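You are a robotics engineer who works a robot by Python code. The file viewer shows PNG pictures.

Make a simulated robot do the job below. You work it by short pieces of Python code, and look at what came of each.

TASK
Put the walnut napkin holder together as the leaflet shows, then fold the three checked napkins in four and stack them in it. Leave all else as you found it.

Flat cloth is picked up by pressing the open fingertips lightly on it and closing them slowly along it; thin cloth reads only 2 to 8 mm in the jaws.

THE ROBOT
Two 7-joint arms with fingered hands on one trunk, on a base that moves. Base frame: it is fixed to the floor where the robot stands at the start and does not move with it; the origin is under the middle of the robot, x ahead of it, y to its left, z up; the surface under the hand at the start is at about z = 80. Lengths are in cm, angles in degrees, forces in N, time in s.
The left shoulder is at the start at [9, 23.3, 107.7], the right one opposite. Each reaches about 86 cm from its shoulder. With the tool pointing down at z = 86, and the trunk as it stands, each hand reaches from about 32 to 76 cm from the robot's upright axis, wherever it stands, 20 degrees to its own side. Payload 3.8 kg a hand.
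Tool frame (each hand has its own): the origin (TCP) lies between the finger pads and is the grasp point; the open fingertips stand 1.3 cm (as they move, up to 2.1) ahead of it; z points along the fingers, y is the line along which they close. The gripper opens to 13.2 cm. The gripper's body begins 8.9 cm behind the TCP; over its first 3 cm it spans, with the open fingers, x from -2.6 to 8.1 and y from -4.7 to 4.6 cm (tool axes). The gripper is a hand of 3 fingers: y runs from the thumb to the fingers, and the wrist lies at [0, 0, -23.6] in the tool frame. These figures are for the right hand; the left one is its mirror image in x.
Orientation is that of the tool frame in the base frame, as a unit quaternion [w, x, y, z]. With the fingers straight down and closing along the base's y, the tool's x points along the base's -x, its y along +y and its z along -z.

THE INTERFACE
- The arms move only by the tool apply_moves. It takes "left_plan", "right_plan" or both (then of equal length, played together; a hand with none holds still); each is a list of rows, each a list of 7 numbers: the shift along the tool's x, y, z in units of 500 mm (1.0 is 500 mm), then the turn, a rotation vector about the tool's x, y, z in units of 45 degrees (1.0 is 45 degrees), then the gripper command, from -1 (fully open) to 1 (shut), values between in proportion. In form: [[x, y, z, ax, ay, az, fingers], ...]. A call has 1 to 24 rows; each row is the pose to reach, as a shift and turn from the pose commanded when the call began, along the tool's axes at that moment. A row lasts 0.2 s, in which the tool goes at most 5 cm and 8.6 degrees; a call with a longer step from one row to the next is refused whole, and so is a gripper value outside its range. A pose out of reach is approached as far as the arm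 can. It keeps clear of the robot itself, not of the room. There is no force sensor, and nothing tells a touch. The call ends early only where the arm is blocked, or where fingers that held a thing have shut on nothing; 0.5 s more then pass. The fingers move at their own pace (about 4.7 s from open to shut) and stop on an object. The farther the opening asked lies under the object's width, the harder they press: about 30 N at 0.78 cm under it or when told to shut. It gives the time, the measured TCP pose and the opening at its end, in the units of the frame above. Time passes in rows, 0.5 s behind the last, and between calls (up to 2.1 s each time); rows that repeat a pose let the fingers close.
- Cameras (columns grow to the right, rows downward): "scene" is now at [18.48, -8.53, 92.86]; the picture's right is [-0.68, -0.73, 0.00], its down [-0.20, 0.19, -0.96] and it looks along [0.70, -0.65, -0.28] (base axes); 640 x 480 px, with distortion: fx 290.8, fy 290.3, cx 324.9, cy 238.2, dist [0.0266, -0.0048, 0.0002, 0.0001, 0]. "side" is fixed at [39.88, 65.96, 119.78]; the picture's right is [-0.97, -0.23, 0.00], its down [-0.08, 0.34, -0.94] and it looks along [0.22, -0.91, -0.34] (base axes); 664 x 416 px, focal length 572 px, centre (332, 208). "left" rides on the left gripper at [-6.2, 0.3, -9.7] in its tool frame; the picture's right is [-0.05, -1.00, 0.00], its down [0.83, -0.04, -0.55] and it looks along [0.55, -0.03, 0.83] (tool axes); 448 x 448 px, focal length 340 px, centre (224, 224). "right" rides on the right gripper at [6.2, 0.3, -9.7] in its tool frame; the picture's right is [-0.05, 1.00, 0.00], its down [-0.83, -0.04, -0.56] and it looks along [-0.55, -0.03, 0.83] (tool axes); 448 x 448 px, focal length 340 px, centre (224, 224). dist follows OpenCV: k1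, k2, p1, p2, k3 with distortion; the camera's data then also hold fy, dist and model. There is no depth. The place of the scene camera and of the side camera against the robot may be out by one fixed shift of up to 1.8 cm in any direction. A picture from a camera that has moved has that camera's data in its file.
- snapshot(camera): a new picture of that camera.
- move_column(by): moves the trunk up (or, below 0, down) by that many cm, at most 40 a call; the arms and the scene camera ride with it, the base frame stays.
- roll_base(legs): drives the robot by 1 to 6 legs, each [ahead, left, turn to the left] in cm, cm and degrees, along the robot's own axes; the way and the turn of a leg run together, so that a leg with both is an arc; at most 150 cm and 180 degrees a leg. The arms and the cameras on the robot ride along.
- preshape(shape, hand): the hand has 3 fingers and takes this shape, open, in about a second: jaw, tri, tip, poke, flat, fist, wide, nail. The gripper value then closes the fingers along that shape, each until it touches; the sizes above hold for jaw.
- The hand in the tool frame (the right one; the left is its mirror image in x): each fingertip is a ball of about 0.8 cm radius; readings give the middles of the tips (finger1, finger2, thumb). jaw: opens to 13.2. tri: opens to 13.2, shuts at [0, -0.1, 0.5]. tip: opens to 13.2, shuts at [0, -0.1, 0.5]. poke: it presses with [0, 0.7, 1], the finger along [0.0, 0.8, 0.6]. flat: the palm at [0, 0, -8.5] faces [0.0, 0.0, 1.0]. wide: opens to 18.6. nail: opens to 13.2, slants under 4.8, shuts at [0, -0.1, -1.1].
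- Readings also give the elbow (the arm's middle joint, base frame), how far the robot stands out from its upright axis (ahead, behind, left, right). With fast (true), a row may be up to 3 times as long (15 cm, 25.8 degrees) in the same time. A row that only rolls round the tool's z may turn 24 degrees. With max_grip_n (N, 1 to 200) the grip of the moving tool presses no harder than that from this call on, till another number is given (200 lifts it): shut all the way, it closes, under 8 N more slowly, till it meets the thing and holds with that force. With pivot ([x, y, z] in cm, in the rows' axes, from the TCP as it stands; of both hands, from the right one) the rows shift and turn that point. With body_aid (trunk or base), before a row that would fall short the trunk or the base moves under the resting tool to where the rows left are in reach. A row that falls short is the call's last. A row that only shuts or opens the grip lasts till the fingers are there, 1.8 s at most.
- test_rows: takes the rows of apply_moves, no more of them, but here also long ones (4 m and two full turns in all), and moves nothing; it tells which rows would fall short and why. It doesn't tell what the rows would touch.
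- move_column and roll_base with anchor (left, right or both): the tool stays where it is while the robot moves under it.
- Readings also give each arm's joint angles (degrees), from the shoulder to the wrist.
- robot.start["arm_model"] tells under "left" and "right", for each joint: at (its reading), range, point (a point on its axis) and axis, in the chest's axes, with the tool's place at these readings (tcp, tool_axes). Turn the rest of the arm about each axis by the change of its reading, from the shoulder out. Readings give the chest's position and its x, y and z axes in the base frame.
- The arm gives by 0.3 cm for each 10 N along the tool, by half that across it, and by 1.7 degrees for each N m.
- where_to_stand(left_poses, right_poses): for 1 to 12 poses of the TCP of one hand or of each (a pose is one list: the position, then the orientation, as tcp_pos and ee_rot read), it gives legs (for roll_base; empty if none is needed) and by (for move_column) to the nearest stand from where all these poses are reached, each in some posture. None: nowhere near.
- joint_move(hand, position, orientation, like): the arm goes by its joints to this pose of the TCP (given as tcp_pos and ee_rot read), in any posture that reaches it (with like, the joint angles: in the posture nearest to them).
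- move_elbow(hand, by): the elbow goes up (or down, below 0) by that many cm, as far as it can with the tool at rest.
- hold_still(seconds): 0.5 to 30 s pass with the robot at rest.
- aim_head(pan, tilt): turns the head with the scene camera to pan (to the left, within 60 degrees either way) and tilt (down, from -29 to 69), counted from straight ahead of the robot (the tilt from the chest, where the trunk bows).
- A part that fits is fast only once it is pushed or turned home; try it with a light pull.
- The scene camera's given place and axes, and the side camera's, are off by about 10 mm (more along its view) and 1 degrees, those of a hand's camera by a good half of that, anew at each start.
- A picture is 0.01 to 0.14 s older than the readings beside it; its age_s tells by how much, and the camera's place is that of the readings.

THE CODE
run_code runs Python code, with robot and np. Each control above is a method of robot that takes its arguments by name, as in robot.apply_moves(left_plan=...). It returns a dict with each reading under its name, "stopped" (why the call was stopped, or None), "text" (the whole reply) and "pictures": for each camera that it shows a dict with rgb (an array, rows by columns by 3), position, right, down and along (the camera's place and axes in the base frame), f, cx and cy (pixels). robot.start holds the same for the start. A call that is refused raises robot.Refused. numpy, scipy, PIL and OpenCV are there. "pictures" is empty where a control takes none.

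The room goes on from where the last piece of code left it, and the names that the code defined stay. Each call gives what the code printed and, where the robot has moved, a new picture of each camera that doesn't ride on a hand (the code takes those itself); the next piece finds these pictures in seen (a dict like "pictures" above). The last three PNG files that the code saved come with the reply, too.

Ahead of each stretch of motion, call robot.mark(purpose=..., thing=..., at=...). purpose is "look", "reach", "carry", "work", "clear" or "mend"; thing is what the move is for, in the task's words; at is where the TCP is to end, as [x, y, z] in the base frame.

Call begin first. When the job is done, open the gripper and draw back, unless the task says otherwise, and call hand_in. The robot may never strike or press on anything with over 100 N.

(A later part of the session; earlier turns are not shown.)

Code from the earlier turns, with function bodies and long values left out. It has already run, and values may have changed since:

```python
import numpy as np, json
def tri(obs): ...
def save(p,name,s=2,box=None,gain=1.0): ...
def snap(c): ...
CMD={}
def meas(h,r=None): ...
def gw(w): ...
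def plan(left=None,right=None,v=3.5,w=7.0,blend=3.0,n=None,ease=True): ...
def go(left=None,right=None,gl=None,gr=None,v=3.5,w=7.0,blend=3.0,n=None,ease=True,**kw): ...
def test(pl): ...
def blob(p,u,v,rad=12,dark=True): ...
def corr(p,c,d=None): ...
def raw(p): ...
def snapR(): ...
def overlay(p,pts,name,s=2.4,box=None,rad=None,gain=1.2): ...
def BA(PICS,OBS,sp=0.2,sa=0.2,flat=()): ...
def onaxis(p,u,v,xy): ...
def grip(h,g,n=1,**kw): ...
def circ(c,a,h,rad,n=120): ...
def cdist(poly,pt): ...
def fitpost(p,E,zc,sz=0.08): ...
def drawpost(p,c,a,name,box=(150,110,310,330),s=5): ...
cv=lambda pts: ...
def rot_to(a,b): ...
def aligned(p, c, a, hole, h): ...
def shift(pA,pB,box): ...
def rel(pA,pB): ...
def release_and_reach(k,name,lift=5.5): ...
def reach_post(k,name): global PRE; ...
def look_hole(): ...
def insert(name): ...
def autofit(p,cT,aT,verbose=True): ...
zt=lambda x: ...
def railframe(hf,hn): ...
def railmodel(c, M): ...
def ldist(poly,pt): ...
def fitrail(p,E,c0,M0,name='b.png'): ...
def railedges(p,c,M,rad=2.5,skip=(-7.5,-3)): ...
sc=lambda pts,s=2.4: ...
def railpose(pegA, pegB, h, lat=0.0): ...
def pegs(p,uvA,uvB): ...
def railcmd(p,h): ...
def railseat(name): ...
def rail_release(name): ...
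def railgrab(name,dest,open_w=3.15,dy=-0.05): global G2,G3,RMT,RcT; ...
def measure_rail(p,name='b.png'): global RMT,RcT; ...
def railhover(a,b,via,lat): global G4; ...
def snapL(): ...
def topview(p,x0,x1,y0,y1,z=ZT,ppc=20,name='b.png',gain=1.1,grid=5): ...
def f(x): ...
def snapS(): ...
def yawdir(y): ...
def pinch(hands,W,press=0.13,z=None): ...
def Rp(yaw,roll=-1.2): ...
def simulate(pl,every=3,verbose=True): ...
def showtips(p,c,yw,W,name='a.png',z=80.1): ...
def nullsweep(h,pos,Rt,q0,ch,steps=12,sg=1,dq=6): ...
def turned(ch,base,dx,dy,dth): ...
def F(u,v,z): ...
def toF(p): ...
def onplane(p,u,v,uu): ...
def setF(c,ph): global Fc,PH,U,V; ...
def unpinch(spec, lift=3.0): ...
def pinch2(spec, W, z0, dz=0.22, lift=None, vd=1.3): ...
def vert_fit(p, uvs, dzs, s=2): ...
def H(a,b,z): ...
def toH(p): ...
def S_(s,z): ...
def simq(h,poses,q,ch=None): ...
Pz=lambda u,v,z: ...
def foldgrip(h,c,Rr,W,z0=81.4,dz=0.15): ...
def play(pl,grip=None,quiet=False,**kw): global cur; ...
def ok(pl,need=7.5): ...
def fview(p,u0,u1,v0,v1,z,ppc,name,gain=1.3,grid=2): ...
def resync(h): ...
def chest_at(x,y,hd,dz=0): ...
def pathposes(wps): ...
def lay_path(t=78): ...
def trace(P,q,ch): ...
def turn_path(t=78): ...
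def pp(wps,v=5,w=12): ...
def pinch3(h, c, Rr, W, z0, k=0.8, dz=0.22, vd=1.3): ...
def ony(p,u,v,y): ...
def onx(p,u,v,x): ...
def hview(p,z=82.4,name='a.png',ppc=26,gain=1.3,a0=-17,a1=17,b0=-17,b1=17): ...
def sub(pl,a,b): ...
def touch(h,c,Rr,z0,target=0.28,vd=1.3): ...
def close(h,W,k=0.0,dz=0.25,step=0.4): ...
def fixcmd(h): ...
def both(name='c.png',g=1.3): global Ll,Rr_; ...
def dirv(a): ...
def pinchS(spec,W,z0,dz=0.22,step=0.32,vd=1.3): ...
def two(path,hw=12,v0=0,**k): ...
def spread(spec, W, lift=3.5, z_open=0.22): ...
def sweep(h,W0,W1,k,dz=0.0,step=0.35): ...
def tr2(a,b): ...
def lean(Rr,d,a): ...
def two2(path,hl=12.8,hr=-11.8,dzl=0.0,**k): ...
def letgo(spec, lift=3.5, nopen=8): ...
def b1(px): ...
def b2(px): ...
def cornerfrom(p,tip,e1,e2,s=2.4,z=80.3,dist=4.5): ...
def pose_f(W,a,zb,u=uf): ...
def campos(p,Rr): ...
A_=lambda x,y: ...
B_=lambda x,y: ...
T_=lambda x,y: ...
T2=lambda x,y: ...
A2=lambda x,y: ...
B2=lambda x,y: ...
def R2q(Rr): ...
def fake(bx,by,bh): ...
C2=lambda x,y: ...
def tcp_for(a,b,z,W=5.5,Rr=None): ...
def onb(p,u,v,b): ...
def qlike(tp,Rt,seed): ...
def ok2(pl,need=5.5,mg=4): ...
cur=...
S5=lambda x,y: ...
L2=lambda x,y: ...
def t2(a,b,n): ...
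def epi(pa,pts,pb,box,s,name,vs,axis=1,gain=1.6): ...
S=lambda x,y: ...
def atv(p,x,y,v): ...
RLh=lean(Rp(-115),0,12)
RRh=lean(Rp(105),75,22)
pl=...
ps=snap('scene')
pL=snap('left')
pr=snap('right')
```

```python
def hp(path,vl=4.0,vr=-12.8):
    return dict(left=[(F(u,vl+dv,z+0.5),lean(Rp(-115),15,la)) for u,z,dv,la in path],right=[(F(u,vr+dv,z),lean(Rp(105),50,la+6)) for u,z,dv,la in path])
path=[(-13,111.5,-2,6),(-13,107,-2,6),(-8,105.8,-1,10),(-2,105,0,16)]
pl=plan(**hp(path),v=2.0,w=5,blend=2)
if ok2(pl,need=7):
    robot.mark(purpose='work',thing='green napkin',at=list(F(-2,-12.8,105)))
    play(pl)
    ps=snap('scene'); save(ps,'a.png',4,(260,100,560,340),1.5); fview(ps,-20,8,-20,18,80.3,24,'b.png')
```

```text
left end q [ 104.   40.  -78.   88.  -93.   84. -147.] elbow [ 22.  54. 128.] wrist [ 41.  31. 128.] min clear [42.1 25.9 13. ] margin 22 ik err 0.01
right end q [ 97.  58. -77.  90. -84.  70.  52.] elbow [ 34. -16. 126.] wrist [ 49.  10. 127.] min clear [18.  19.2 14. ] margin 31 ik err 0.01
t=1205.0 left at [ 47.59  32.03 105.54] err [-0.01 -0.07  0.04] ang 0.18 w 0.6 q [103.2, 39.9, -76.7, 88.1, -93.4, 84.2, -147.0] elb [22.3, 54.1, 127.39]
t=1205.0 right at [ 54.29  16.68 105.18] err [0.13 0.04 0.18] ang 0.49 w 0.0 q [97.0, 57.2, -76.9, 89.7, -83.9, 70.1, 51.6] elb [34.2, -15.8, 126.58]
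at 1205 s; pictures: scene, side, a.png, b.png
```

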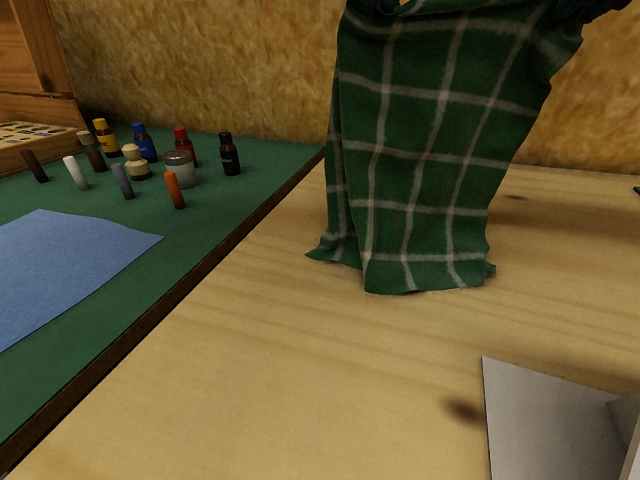

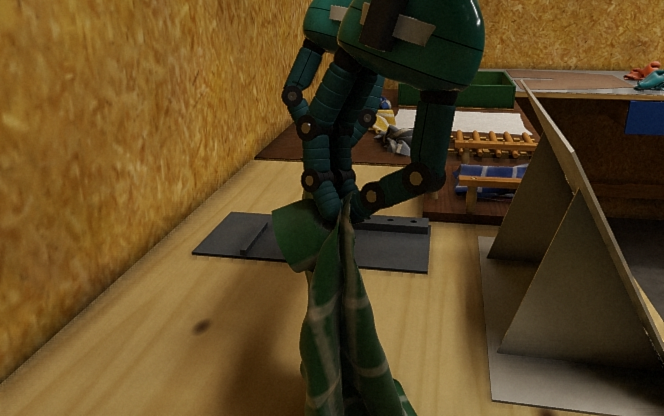

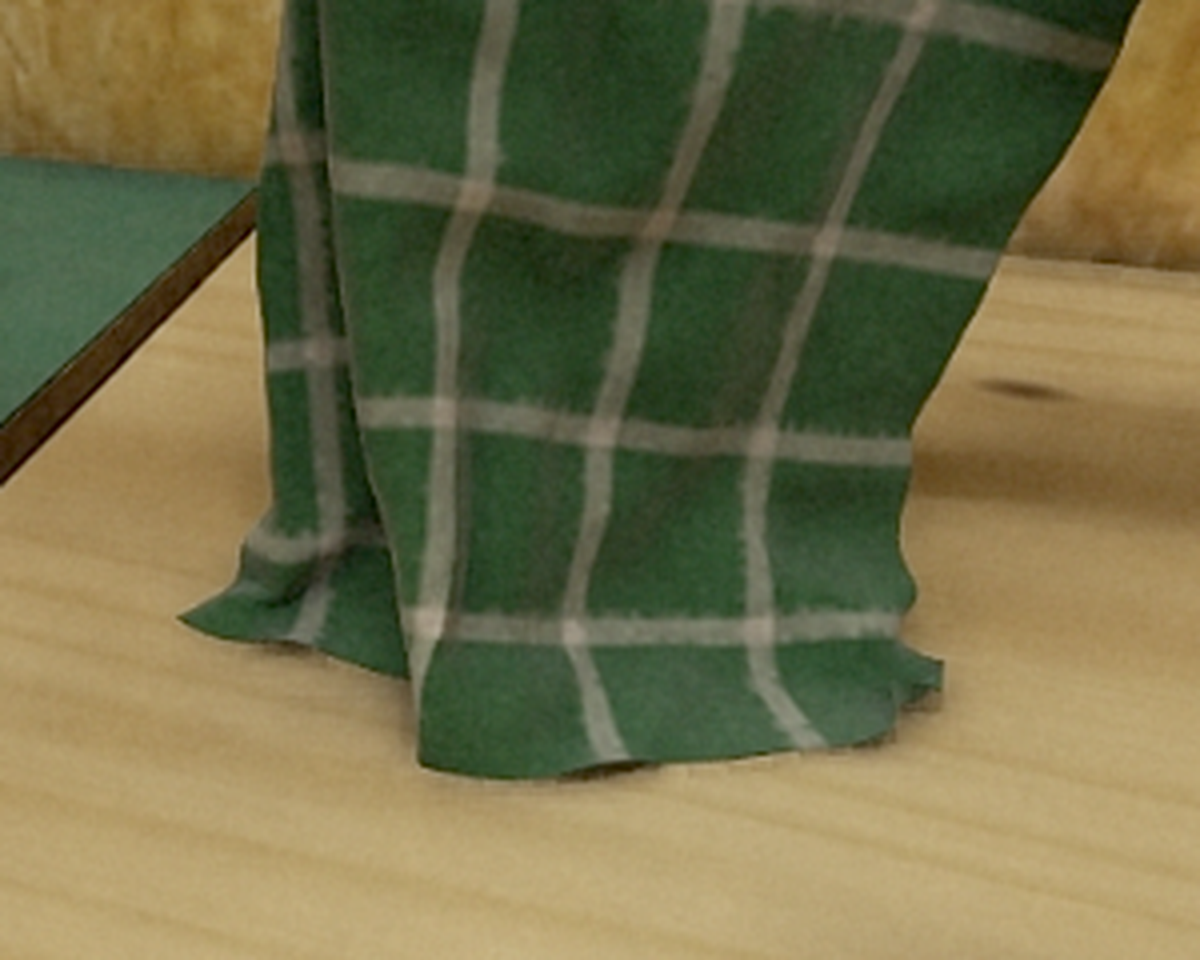

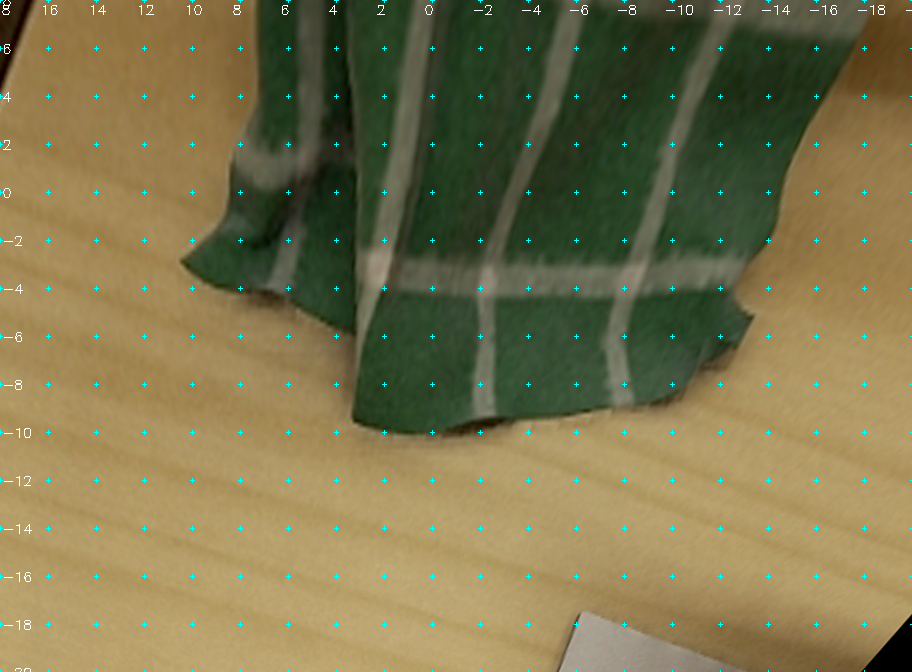

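```python
path=[(3,101.3,0,20),(8,96.5,0,26),(10.5,91.5,0,28),(11,85.5,0,28)]
pl=plan(**hp(path),v=2.4,w=5,blend=2)
if ok2(pl,need=6.5):
    robot.mark(purpose='work',thing='green napkin',at=list(F(11,-12.8,85.5)))
    play(pl)
    ps=snap('scene'); save(ps,'a.png',4,(260,100,560,340),1.5); fview(ps,-16,16,-20,18,80.3,24,'b.png')
```

```text
left end q [  86.   26.  -87.   60. -115.   57. -155.] elbow [ 24.  50. 115.] wrist [ 48.  35. 107.] min clear [35.8 25.4 22.9] margin 17 ik err 0.01
right end q [ 79.  34. -77.  51. -89.  43.  28.] elbow [ 36.  -7. 113.] wrist [ 58.  12. 105.] min clear [ 6.1  7.  22.7] margin 47 ik err 0.0
NOT OK: every row is in reach
left fingertips at the last pose, as now bent (base frame): [[59.5, 35.9, 85.3], [60.6, 37.9, 86.0], [59.1, 37.3, 85.6]]
right fingertips at the last pose, as now bent (base frame): [[66.5, 20.8, 84.6], [65.5, 23.0, 85.0], [66.3, 21.8, 85.2]]
at 1205 s; pictures: scene, side
```

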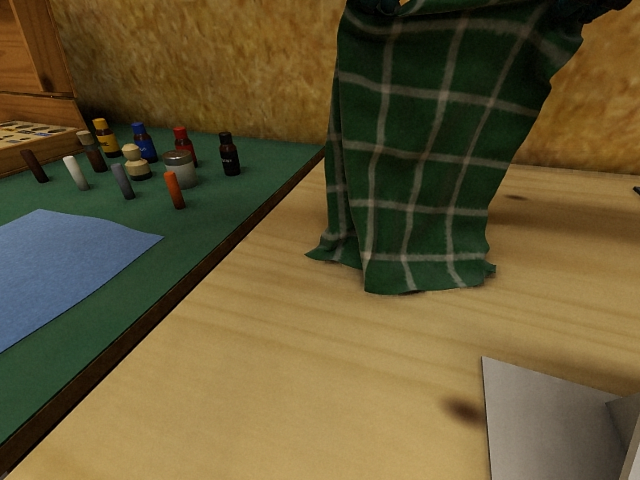

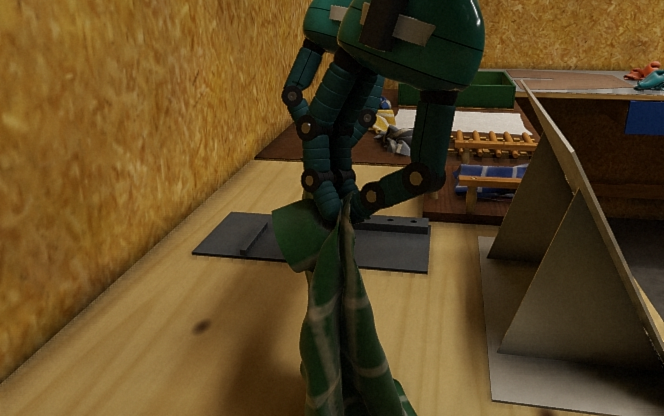

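```python
pl=plan(left=[(F(3,4,101.8),lean(Rp(-112),15,20)),(F(8,4,97),lean(Rp(-108),15,25)),(F(10.5,4,92),lean(Rp(-104),15,26)),(F(11,4,86.5),lean(Rp(-100),15,26))],
        right=[(F(2.5,-12.8,101.3),lean(Rp(100),45,24)),(F(6.5,-12.6,96.5),lean(Rp(96),40,26)),(F(8.3,-12.4,92),lean(Rp(92),35,25)),(F(8.5,-12.4,87.5),lean(Rp(90),35,24))],v=2.4,w=5,blend=2)
if ok2(pl,need=7.5):
    robot.mark(purpose='work',thing='green napkin',at=list(F(8.5,-12.4,87.5)))
    play(pl)
    ps=snap('scene'); save(ps,'a.png',4,(260,100,560,340),1.5); fview(ps,-16,16,-20,18,80.3,24,'b.png')
```

```text
left end q [  87.   25.  -85.   58. -113.   59. -143.] elbow [ 24.  50. 115.] wrist [ 49.  35. 108.] min clear [35.5 25.7 22.9] margin 24 ik err 0.01
right end q [ 85.  34. -83.  57. -95.  54.  56.] elbow [ 36.  -6. 116.] wrist [ 56.  16. 109.] min clear [ 9.3 10.1 22.6] margin 46 ik err 0.01
t=1208.1 left at [59.57 36.88 86.63] err [ 0.01 -0.3   0.13] ang 0.5 w 0.6 q [86.8, 25.6, -85.1, 58.6, -113.0, 59.3, -143.1] elb [24.49, 49.7, 115.4]
t=1208.1 right at [63.72 21.18 87.66] err [0.05 0.07 0.16] ang 0.19 w 0.0 q [86.0, 34.0, -84.1, 56.9, -94.0, 54.0, 55.3] elb [36.31, -5.42, 116.41]
at 1208 s; pictures: scene, side, a.png, b.png
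```

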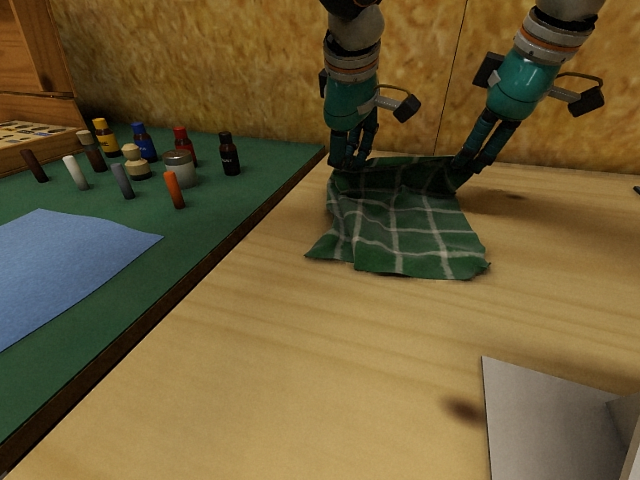

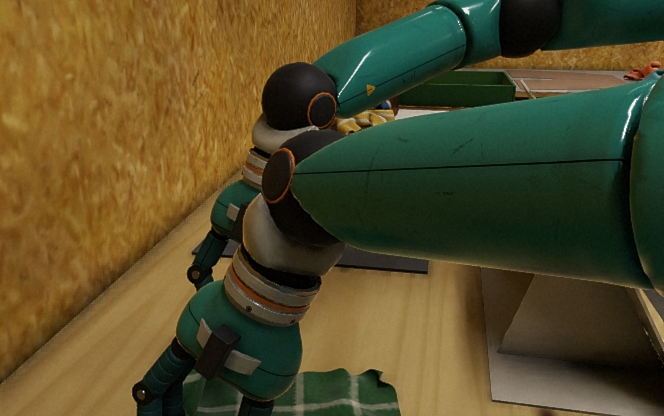

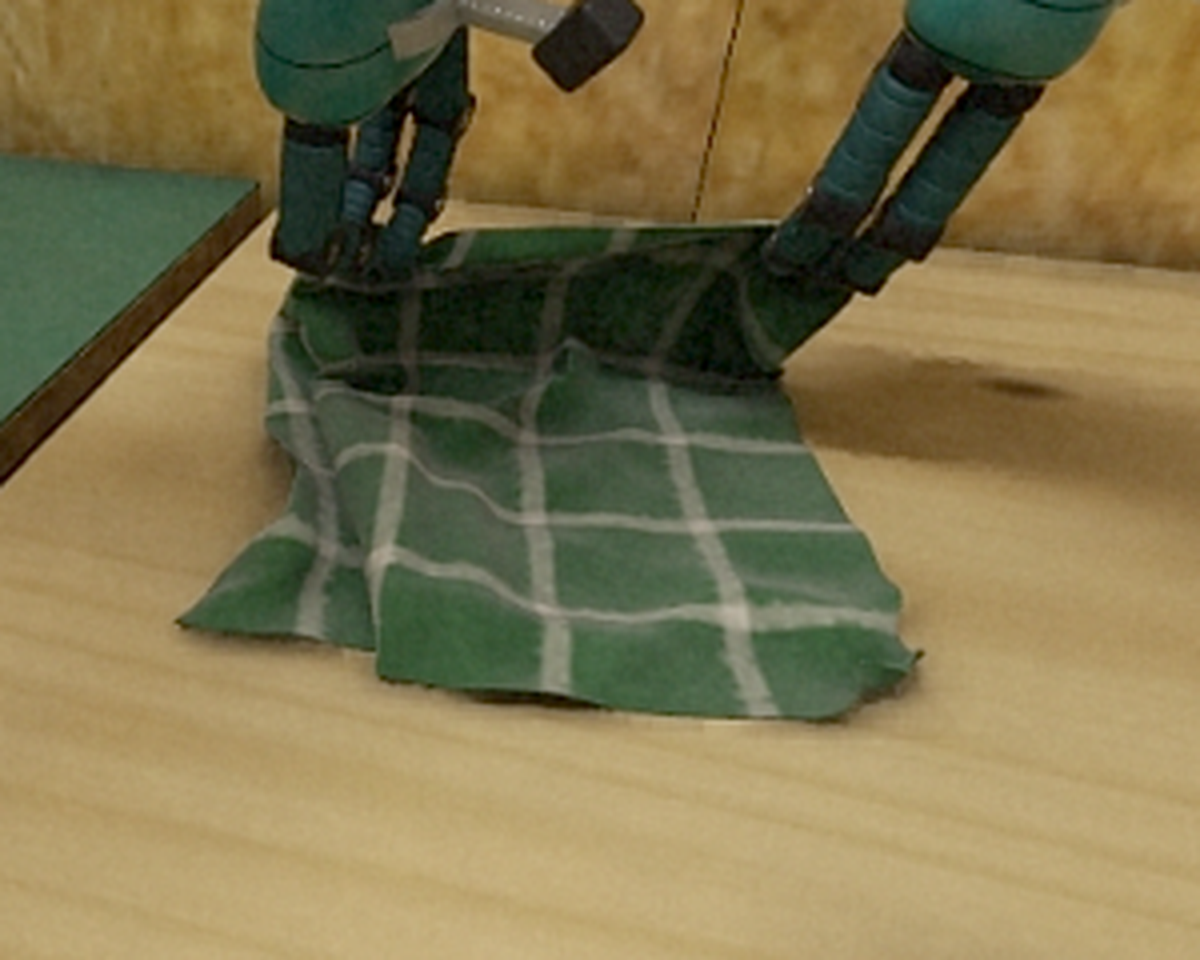

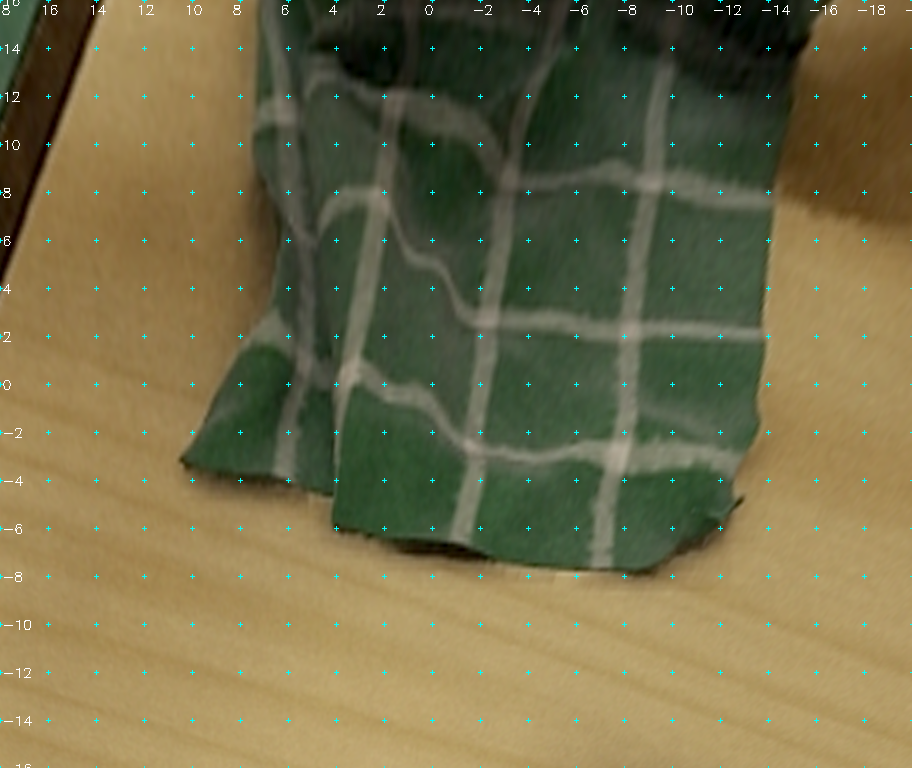

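```python
robot.mark(purpose='clear',thing='green napkin',at=list(CMD['right'][0]))
pl={h:[(CMD[h][0]+np.array([0,0,dz]),CMD[h][1]) for dz in (0,0,0,0,0.2,0.6,1.5,3)] for h in ('left','right')}
G=[gw(w) for w in (1.3,2,2.8,3.5,4.2,4.2,4.2,4.2)]
pl2=None
play(pl,{'left':G,'right':G},quiet=True)
pl=plan(left=[(F(7,6,94),lean(Rp(-80),15,18)),(F(0,7.5,92),lean(Rp(-48),15,5)),(F(-2.3,7.2,88),Rp(-36))],
        right=[(F(5,-11,94),lean(Rp(84),35,16)),(F(-2,-9,92),lean(Rp(73),35,4)),(F(-4.2,-8.5,88),Rp(68))],v=3.2,w=7,blend=2)
if ok2(pl,need=7.5):
    robot.mark(purpose='reach',thing='green napkin corners',at=list(F(-4.2,-8.5,81)))
    play(pl)
    pL=snap('left'); save(pL,'a.png',2.4,None,1.3); pr=snap('right'); save(pr,'b.png',2.4,None,1.5); ps=snap('scene'); save(ps,'c.png',4,(260,100,560,340),1.5)
```

```text
left end q [ 85.  33. -77.  74. -95.  82. -80.] elbow [ 23.  54. 116.] wrist [ 46.  35. 112.] min clear [37.  24.4 24.1] margin 32 ik err 0.01
right end q [ 90.  36. -87.  72. -85.  76.  88.] elbow [ 37.  -6. 119.] wrist [ 51.  20. 112.] min clear [11.3 12.3 20.3] margin 39 ik err 0.01
t=1214.3 left at [46.02 34.93 87.97] err [-0.05  0.   -0.03] ang 0.35 w 4.08 q [85.1, 33.0, -77.4, 74.9, -95.4, 81.7, -79.7] elb [23.2, 53.7, 116.11]
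t=1214.3 right at [50.6  19.74 88.11] err [0.14 0.01 0.11] ang 0.19 w 4.15 q [89.8, 35.7, -86.3, 71.3, -84.8, 75.9, 87.5] elb [36.52, -5.6, 118.8]
at 1214 s; pictures: scene, side, a.png, b.png, c.png
```

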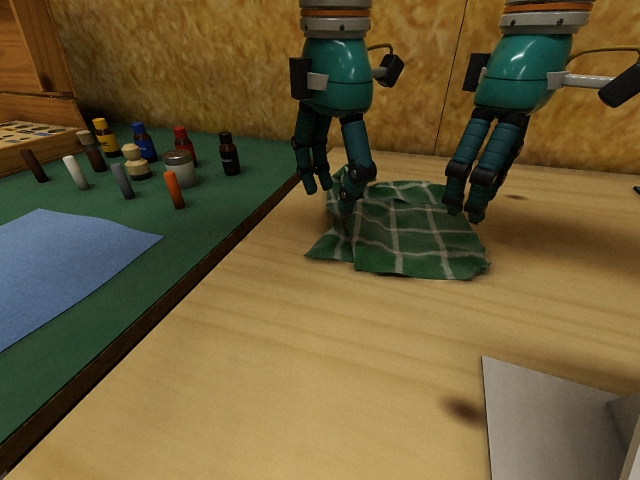

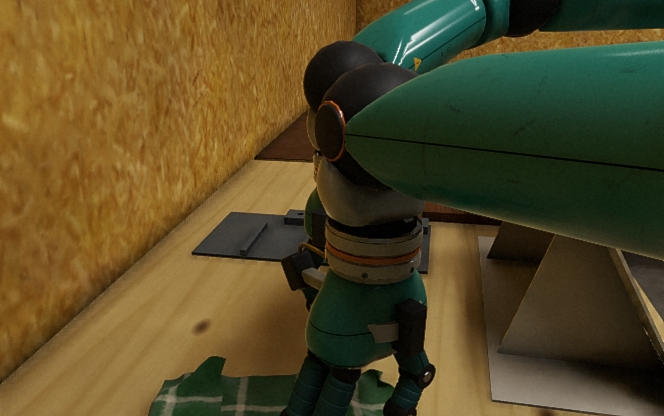

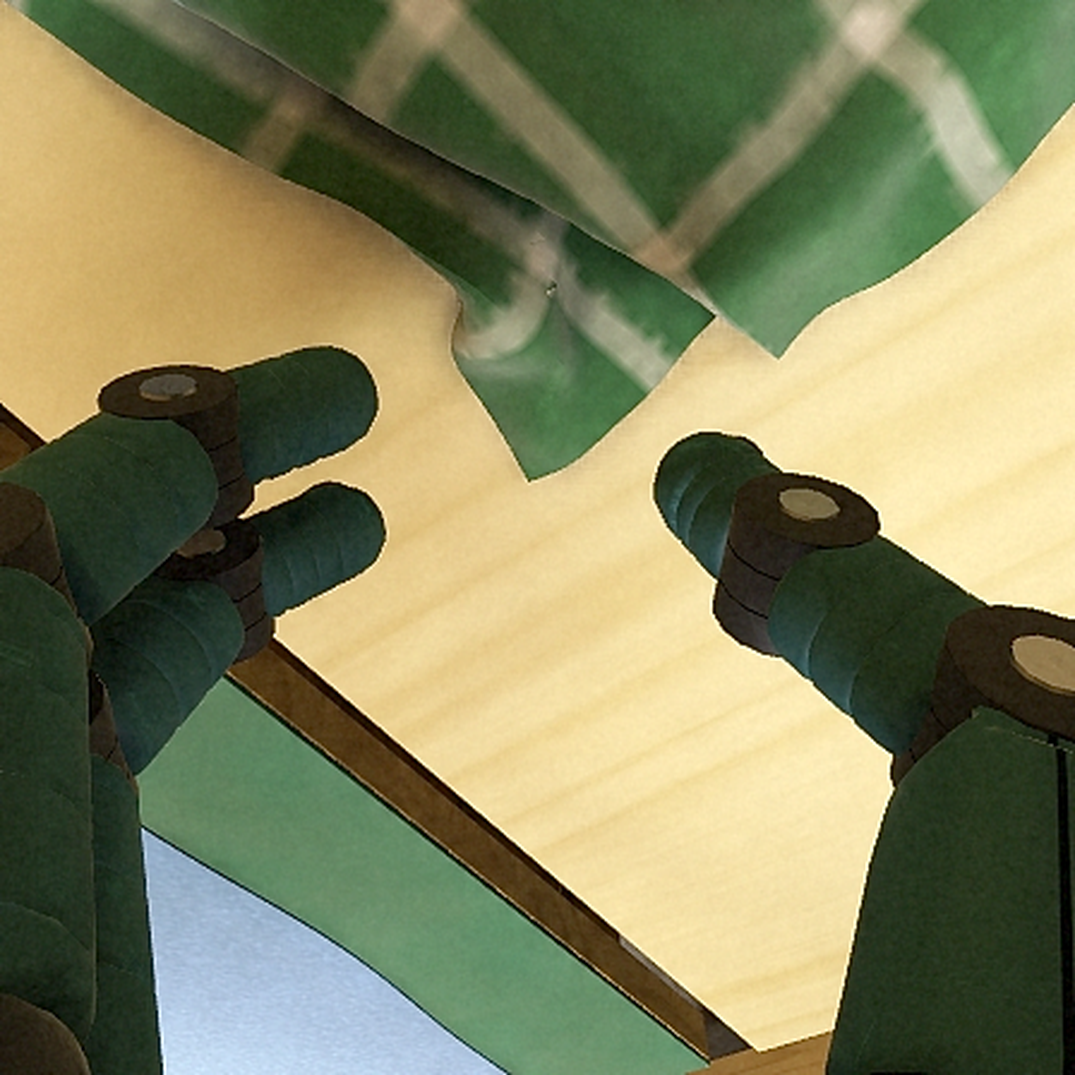

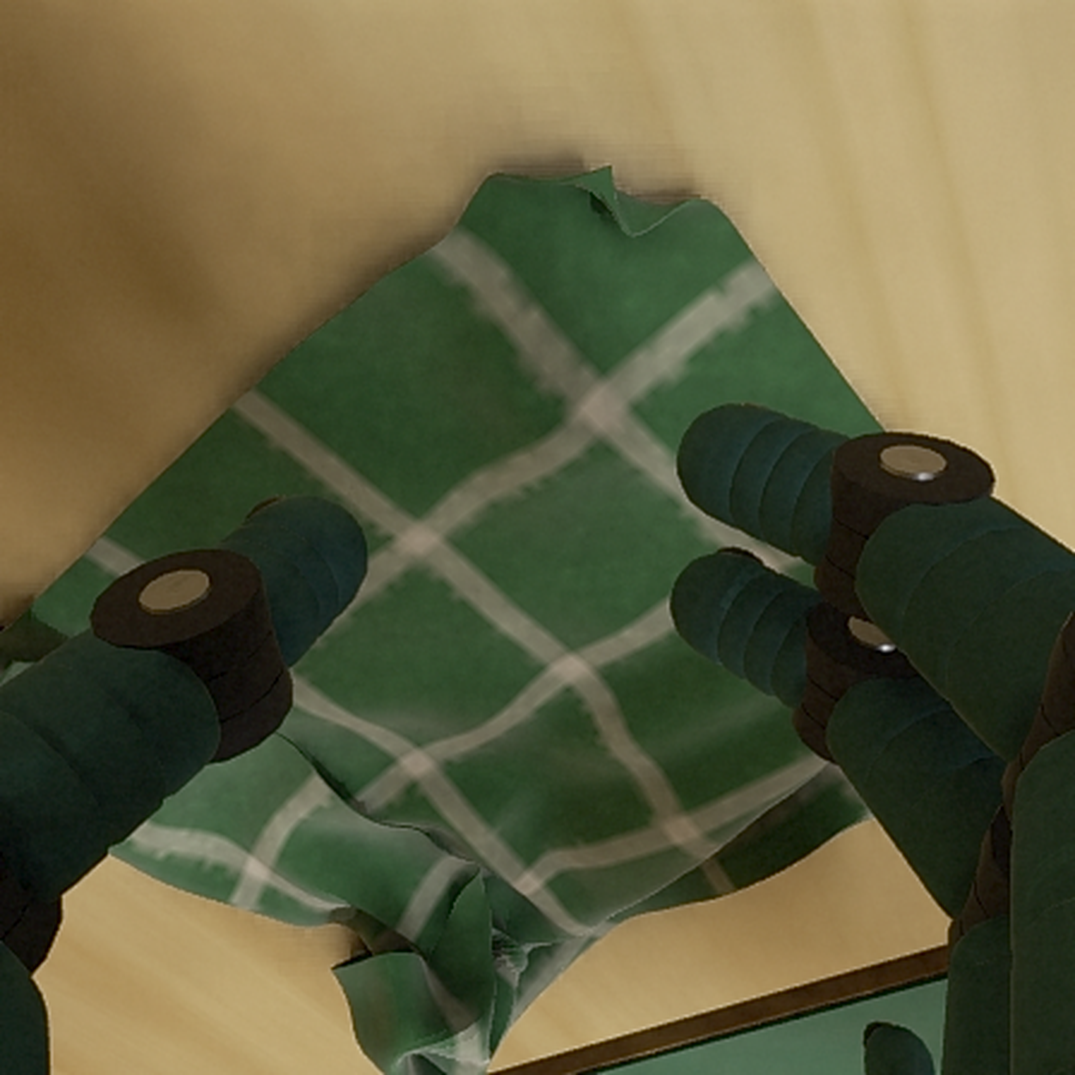

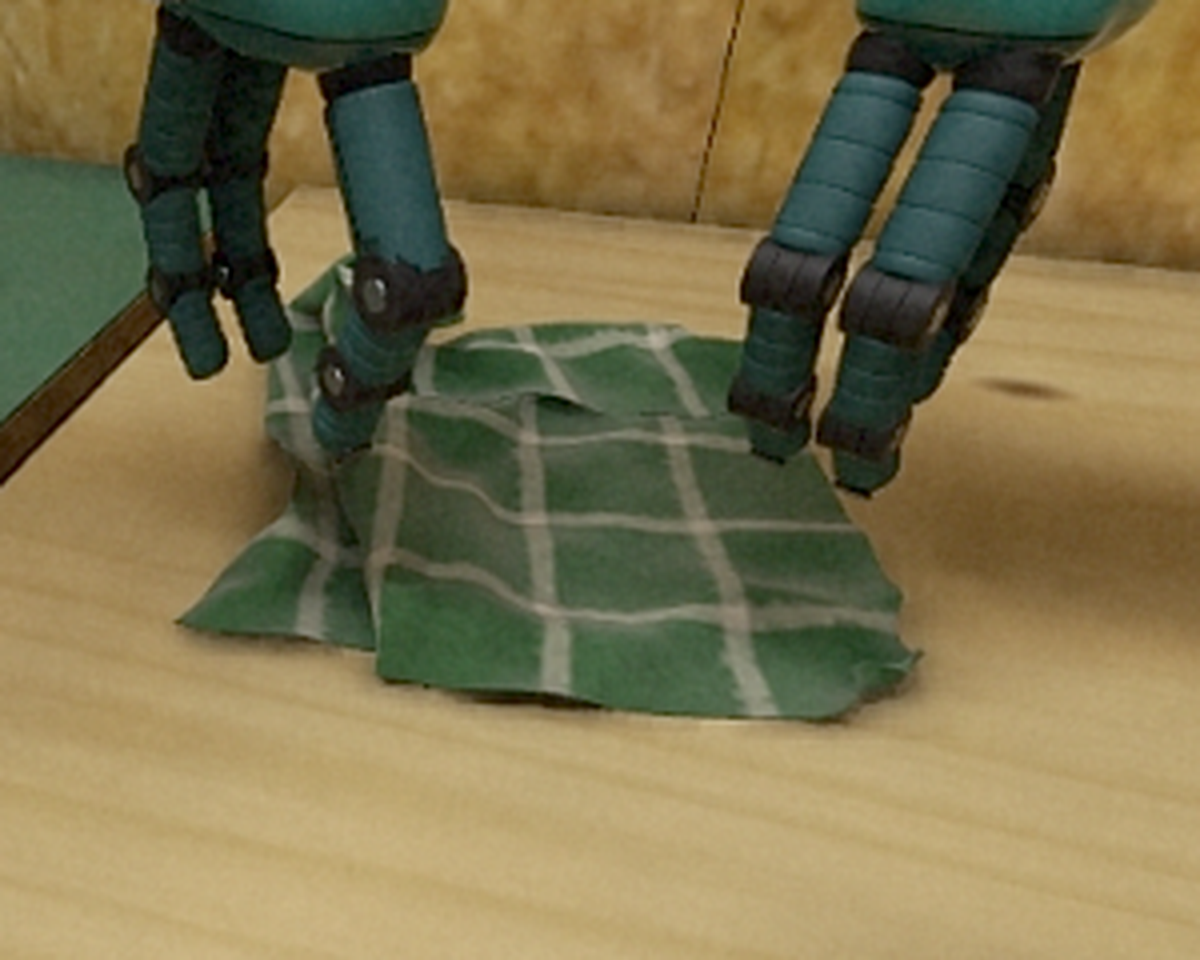

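```python
Tr,cr,yr=cornerfrom(pr,(635,100),(245,395),(880,425),dist=4.9)
Tl,cl,yl=cornerfrom(pL,(530,480),(455,350),(660,385),dist=4.0)
print(toF(Tr),toF(cr),yr,toF(Tl),toF(cl),yl)
showtips(pr,cr,yr,4.2,'b.png'); showtips(pL,cl,yl,4.0,'a.png')
for a,b,n in [((283,522),(458,352),'stripe/side'),((180,624),(530,480),'C4'),((330,555),(542,260),'cross'),((310,637),(660,385),'stripe/bottom')]:
    X,e=tri([(ps,260+a[0]/4,100+a[1]/4),(pL,b[0]/2.4,b[1]/2.4)]); print(n,toF(X),e)
```

```text
[ -8.8 -10.1  80.3] [-4.8 -7.3 80.3] 58.892411200061744 [-4.1 10.5 80.3] [-2.6  6.8 80.3] -44.683215338038174
stripe/side [-0.8  7.3 82.7] [0.4, 0.4]
C4 [-4.  10.3 80.8] [0.01, 0.01]
cross [-1.3  5.5 81.6] [0.14, 0.14]
stripe/bottom [-4.9  6.3 81.1] [0.17, 0.17]
at 1214 s; pictures: b.png, a.png
```

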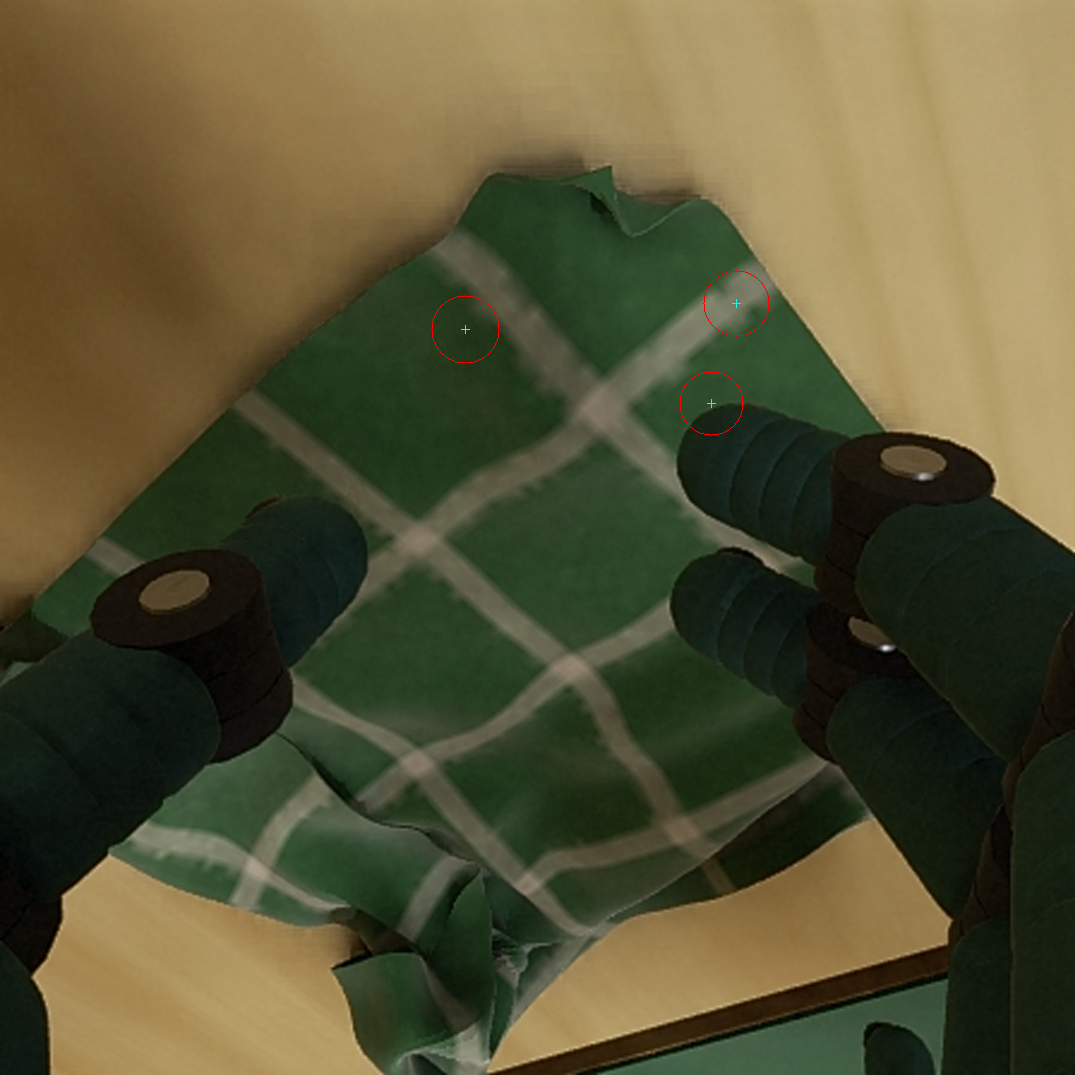

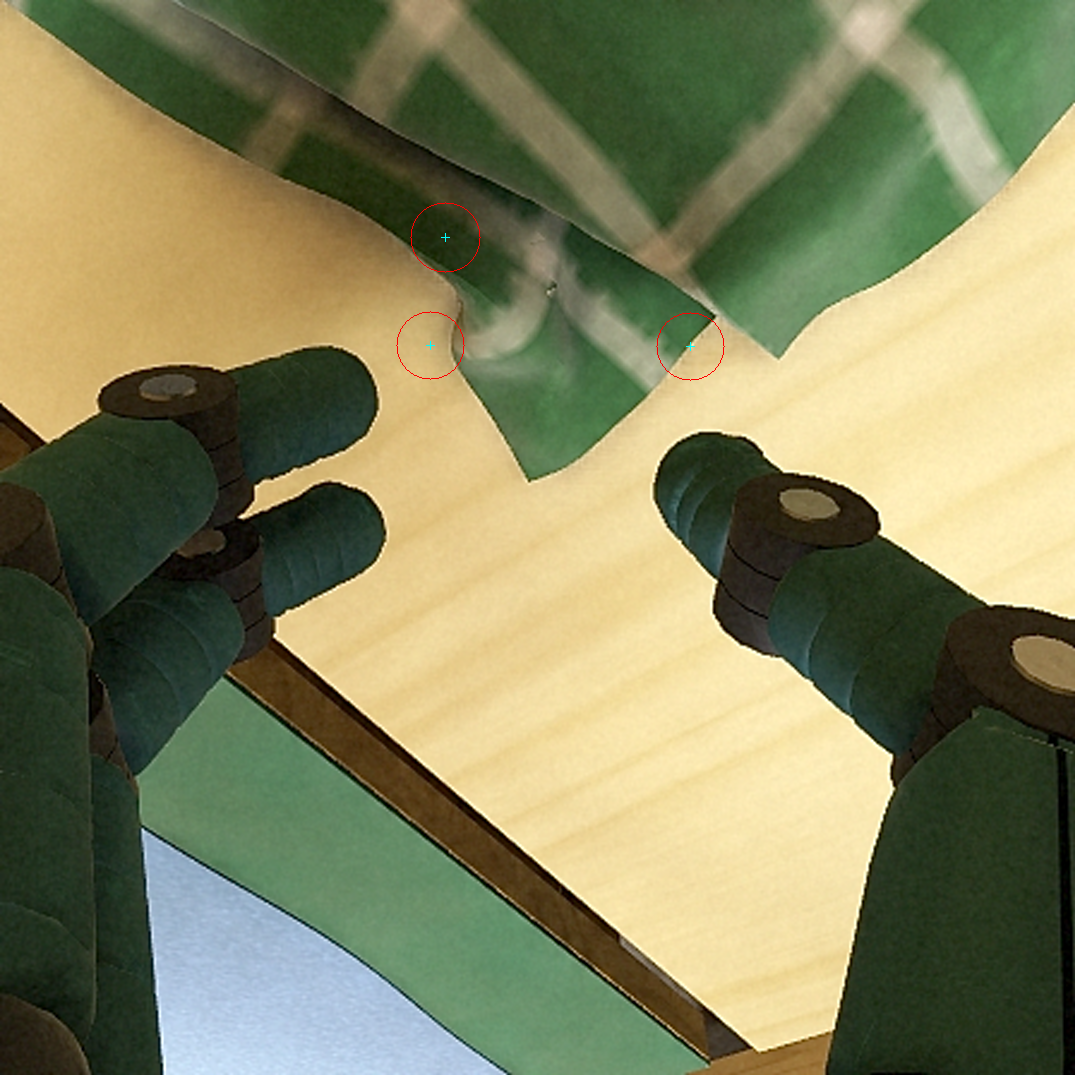

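```python
cl=F(-2.4,7.2,0); cr=F(-5.0,-7.7,0); RLd=Rp(-48); RRd=Rp(62)
pl=plan(left=[(np.r_[cl[:2],84.0],RLd)],right=[(np.r_[cr[:2],84.0],RRd)],v=2.0)
if ok2(pl):
    play(pl)
    el=meas('left')[0][2]-84; er=meas('right')[0][2]-84; print(el,er)
    pinchS({'left':(cl,RLd),'right':(cr,RRd)},4.2,{'left':81.05-el,'right':81.05-er})
    pL=snap('left'); save(pL,'a.png',2,None,1.3); pr=snap('right'); save(pr,'b.png',2,None,1.5)
```

```text
left end q [ 82.  31. -79.  72. -97.  78. -92.] elbow [ 23.  53. 114.] wrist [ 46.  35. 108.] min clear [38.4 24.  24. ] margin 34 ik err 0.0
right end q [ 87.  34. -88.  72. -87.  72.  95.] elbow [ 36.  -5. 117.] wrist [ 50.  20. 108.] min clear [ 9.6 10.5 19.4] margin 40 ik err 0.0
t=1215.5 left at [45.98 34.92 84.03] err [0.   0.03 0.03] ang 0.12 w 4.08 q [82.2, 31.1, -79.4, 72.3, -97.2, 78.0, -92.6] elb [23.1, 53.2, 114.11]
t=1215.5 right at [49.45 20.22 84.19] err [0.04 0.06 0.19] ang 0.19 w 4.15 q [86.9, 33.8, -88.0, 71.5, -87.3, 72.3, 95.5] elb [36.4, -5.2, 116.7]
0.030000000000001137 0.18999999999999773
t=1222.4 left at [46.07 34.88 81.1 ] err [ 0.09 -0.01  0.3 ] ang 0.32 w 0.7 q [80.1, 29.1, -80.6, 69.4, -98.8, 75.2, -93.6] elb [22.99, 52.5, 112.5]
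t=1222.4 right at [49.5  20.31 81.07] err [0.09 0.15 0.43] ang 0.22 w 0.07 q [84.3, 31.4, -88.9, 68.2, -88.7, 69.9, 94.3] elb [36.1, -4.4, 114.8]
left [[-1.24, 0.56, 0.2], [1.28, 0.81, 0.3], [0.03, -0.41, 0.13]]
right [[1.16, 0.24, 0.11], [-1.13, 0.04, 0.15], [0.01, 0.03, -0.14]]
at 1222 s; pictures: scene, side, a.png, b.png
```

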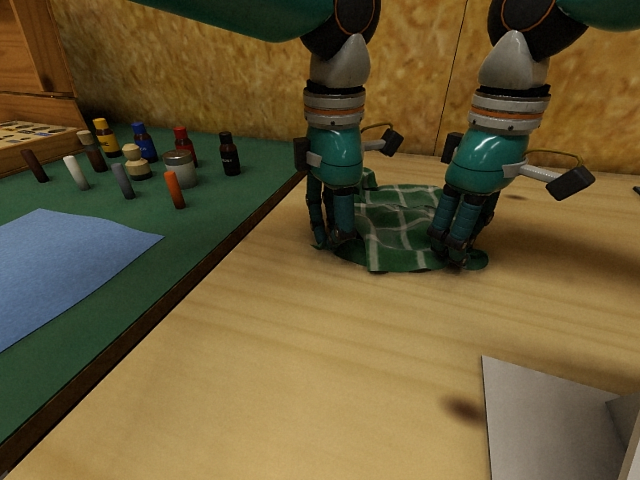

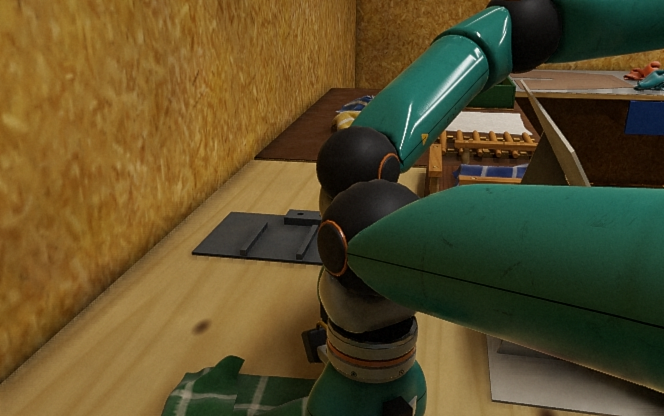

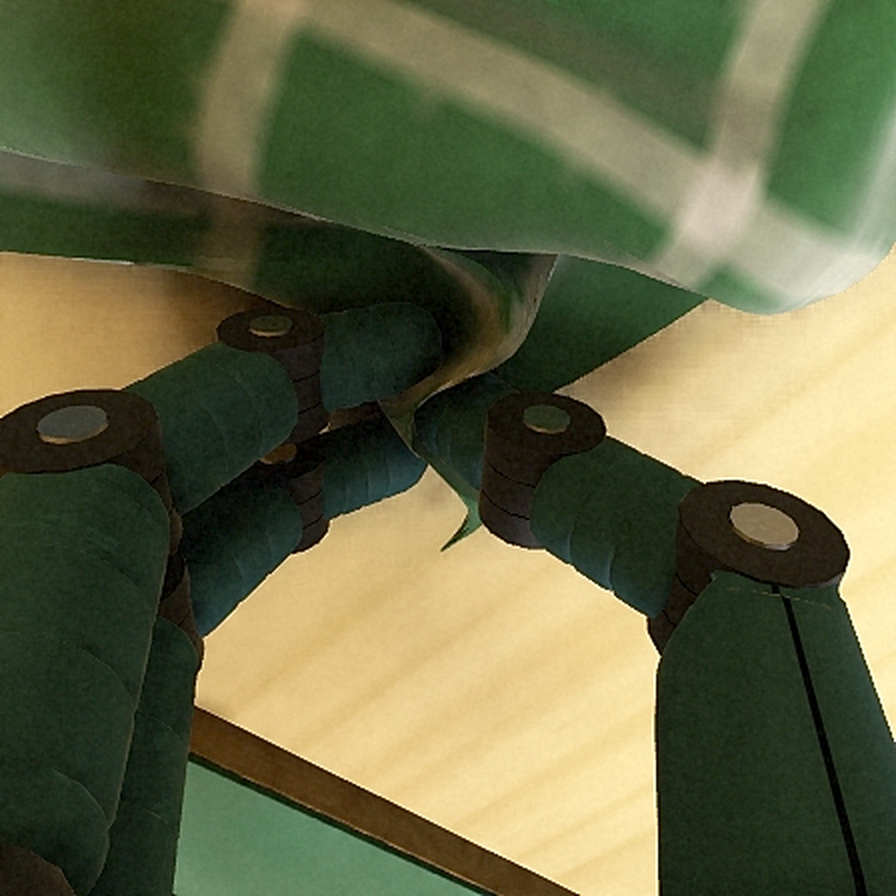

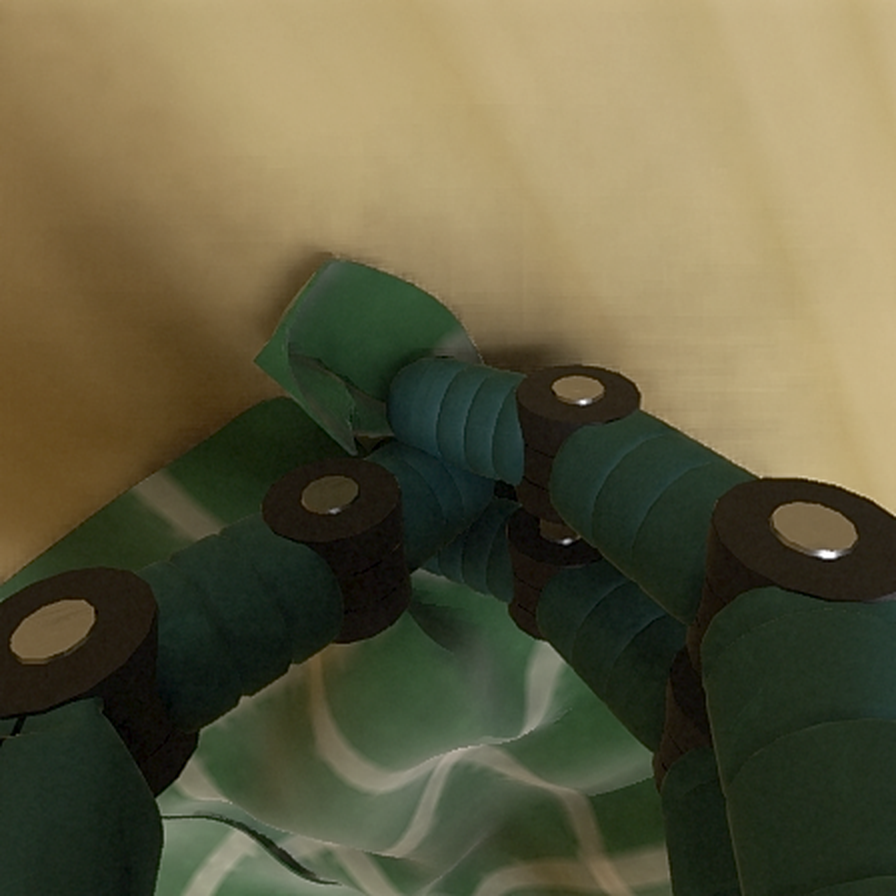

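```python
robot.mark(purpose='mend',thing='green napkin corner',at=list(F(-5,-7.7,86)))
play(plan(right=[(np.r_[cr[:2],86.0],RRd)],v=1.6))
pr=snap('right'); save(pr,'b.png',2.4,None,1.6); ps=snap('scene'); save(ps,'c.png',5,(290,160,530,310),1.5)
```

```text
STOPPED/SHORT: stopped in row 5 (right hand): the held thing left the tool; the commanded pose is now the measured one []
t: 1224.2
left_tcp_pos: [46.11, 34.87, 81.18]
left_ee_rot: [0.007, 0.407, 0.913, 0.01]
left_gripper_width: 0.7
left_shape: tip
left_fingertips: [[-1.13, 0.56, 0.26], [1.28, 0.81, 0.3], [0.03, -0.41, 0.13]]
left_joint angles: [80.2, 29.3, -80.5, 69.8, -98.9, 75.3, -93.3]
left_elbow: [23.0, 52.62, 112.5]
right_tcp_pos: [49.48, 20.21, 86.31]
right_ee_rot: [-0.005, -0.514, 0.858, 0.008]
right_gripper_width: 0.0
right_shape: jaw
right_fingertips: [[1.16, 0.16, 0.31], [-1.18, 0.2, 0.25], [0.03, -0.05, 0.03]]
right_joint angles: [88.5, 35.1, -87.0, 73.2, -86.4, 74.1, 96.0]
right_elbow: [36.49, -5.59, 117.89]
right joints allow a turn about the tool's z of: [70.0, -260.0]
trunk travel left (down, up): [-48.4, -0.2]
robot x, y, heading: [-2.89, 17.11, 12.4]
stands out: [58.0, 28.0, 36.0, 38.0]
chest position: [-5.13, 16.58, 118.47]
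chest axes: [[0.9699, 0.2169, -0.111], [-0.2183, 0.9759, 0.0], [0.1083, 0.0242, 0.9938]]
head pan, tilt: [10.0, 35.9]
stopped in row 5 (right hand): the held thing left the tool; the commanded pose is now the measured one
Traceback (most recent call last):
  File "code403", line 2, in <module>
    play(plan(right=[(np.r_[cr[:2],86.0],RRd)],v=1.6))
    ~~~~^^^^^^^^^^^^^^^^^^^^^^^^^^^^^^^^^^^^^^^^^^^^^^
  File "code131", line 14, in play
    print('STOPPED/SHORT:',r['stopped'],bad); print(r['text']); sync(r,tuple(pl)); raise RuntimeError('move ended short')
                                                                                   ^^^^^^^^^^^^^^^^^^^^^^^^^^^^^^^^^^^^^^
RuntimeError: move ended short
at 1224 s; pictures: scene, side
```

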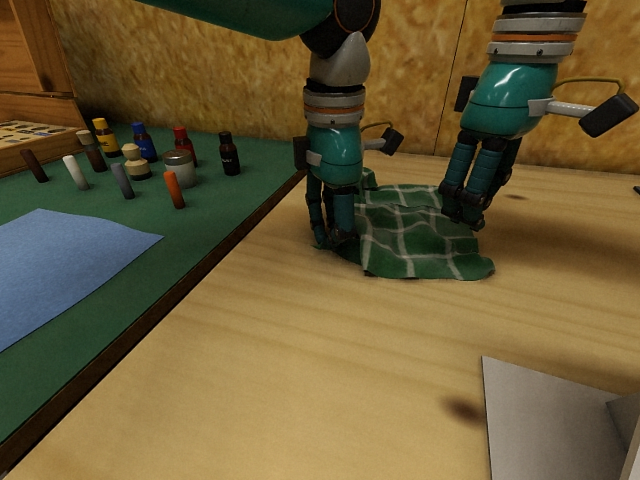

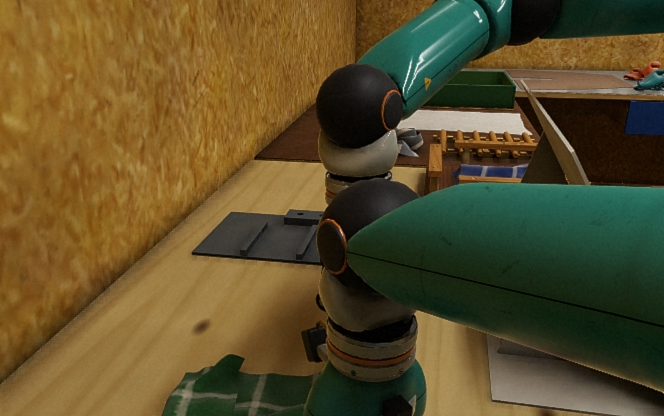

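```python
fixcmd('left'); fixcmd('right')
pl={'right':[(np.r_[cr[:2],86.5],RRd)]*6}
play(pl,{'right':[gw(w) for w in (1.3,2,2.8,3.5,4.2,4.2)]})
pr=snap('right'); save(pr,'b.png',2.4,None,1.6); ps=snap('scene'); save(ps,'c.png',5,(290,160,530,310),1.5)
print(cur['right_fingertips'])
```

```text
cmd left [46.13 34.81 81.79]
cmd right [49.5  20.19 86.93]
t=1227.2 right at [49.34 20.14 86.51] err [-0.07 -0.02  0.01] ang 0.65 w 4.22 q [88.6, 35.7, -87.0, 74.4, -86.8, 73.8, 96.8] elb [36.51, -5.88, 118.09]
[[1.19, 2.95, 0.58], [-1.22, 2.83, 0.5], [-0.06, -2.96, 0.42]]
at 1227 s; pictures: scene, side, b.png, c.png
```

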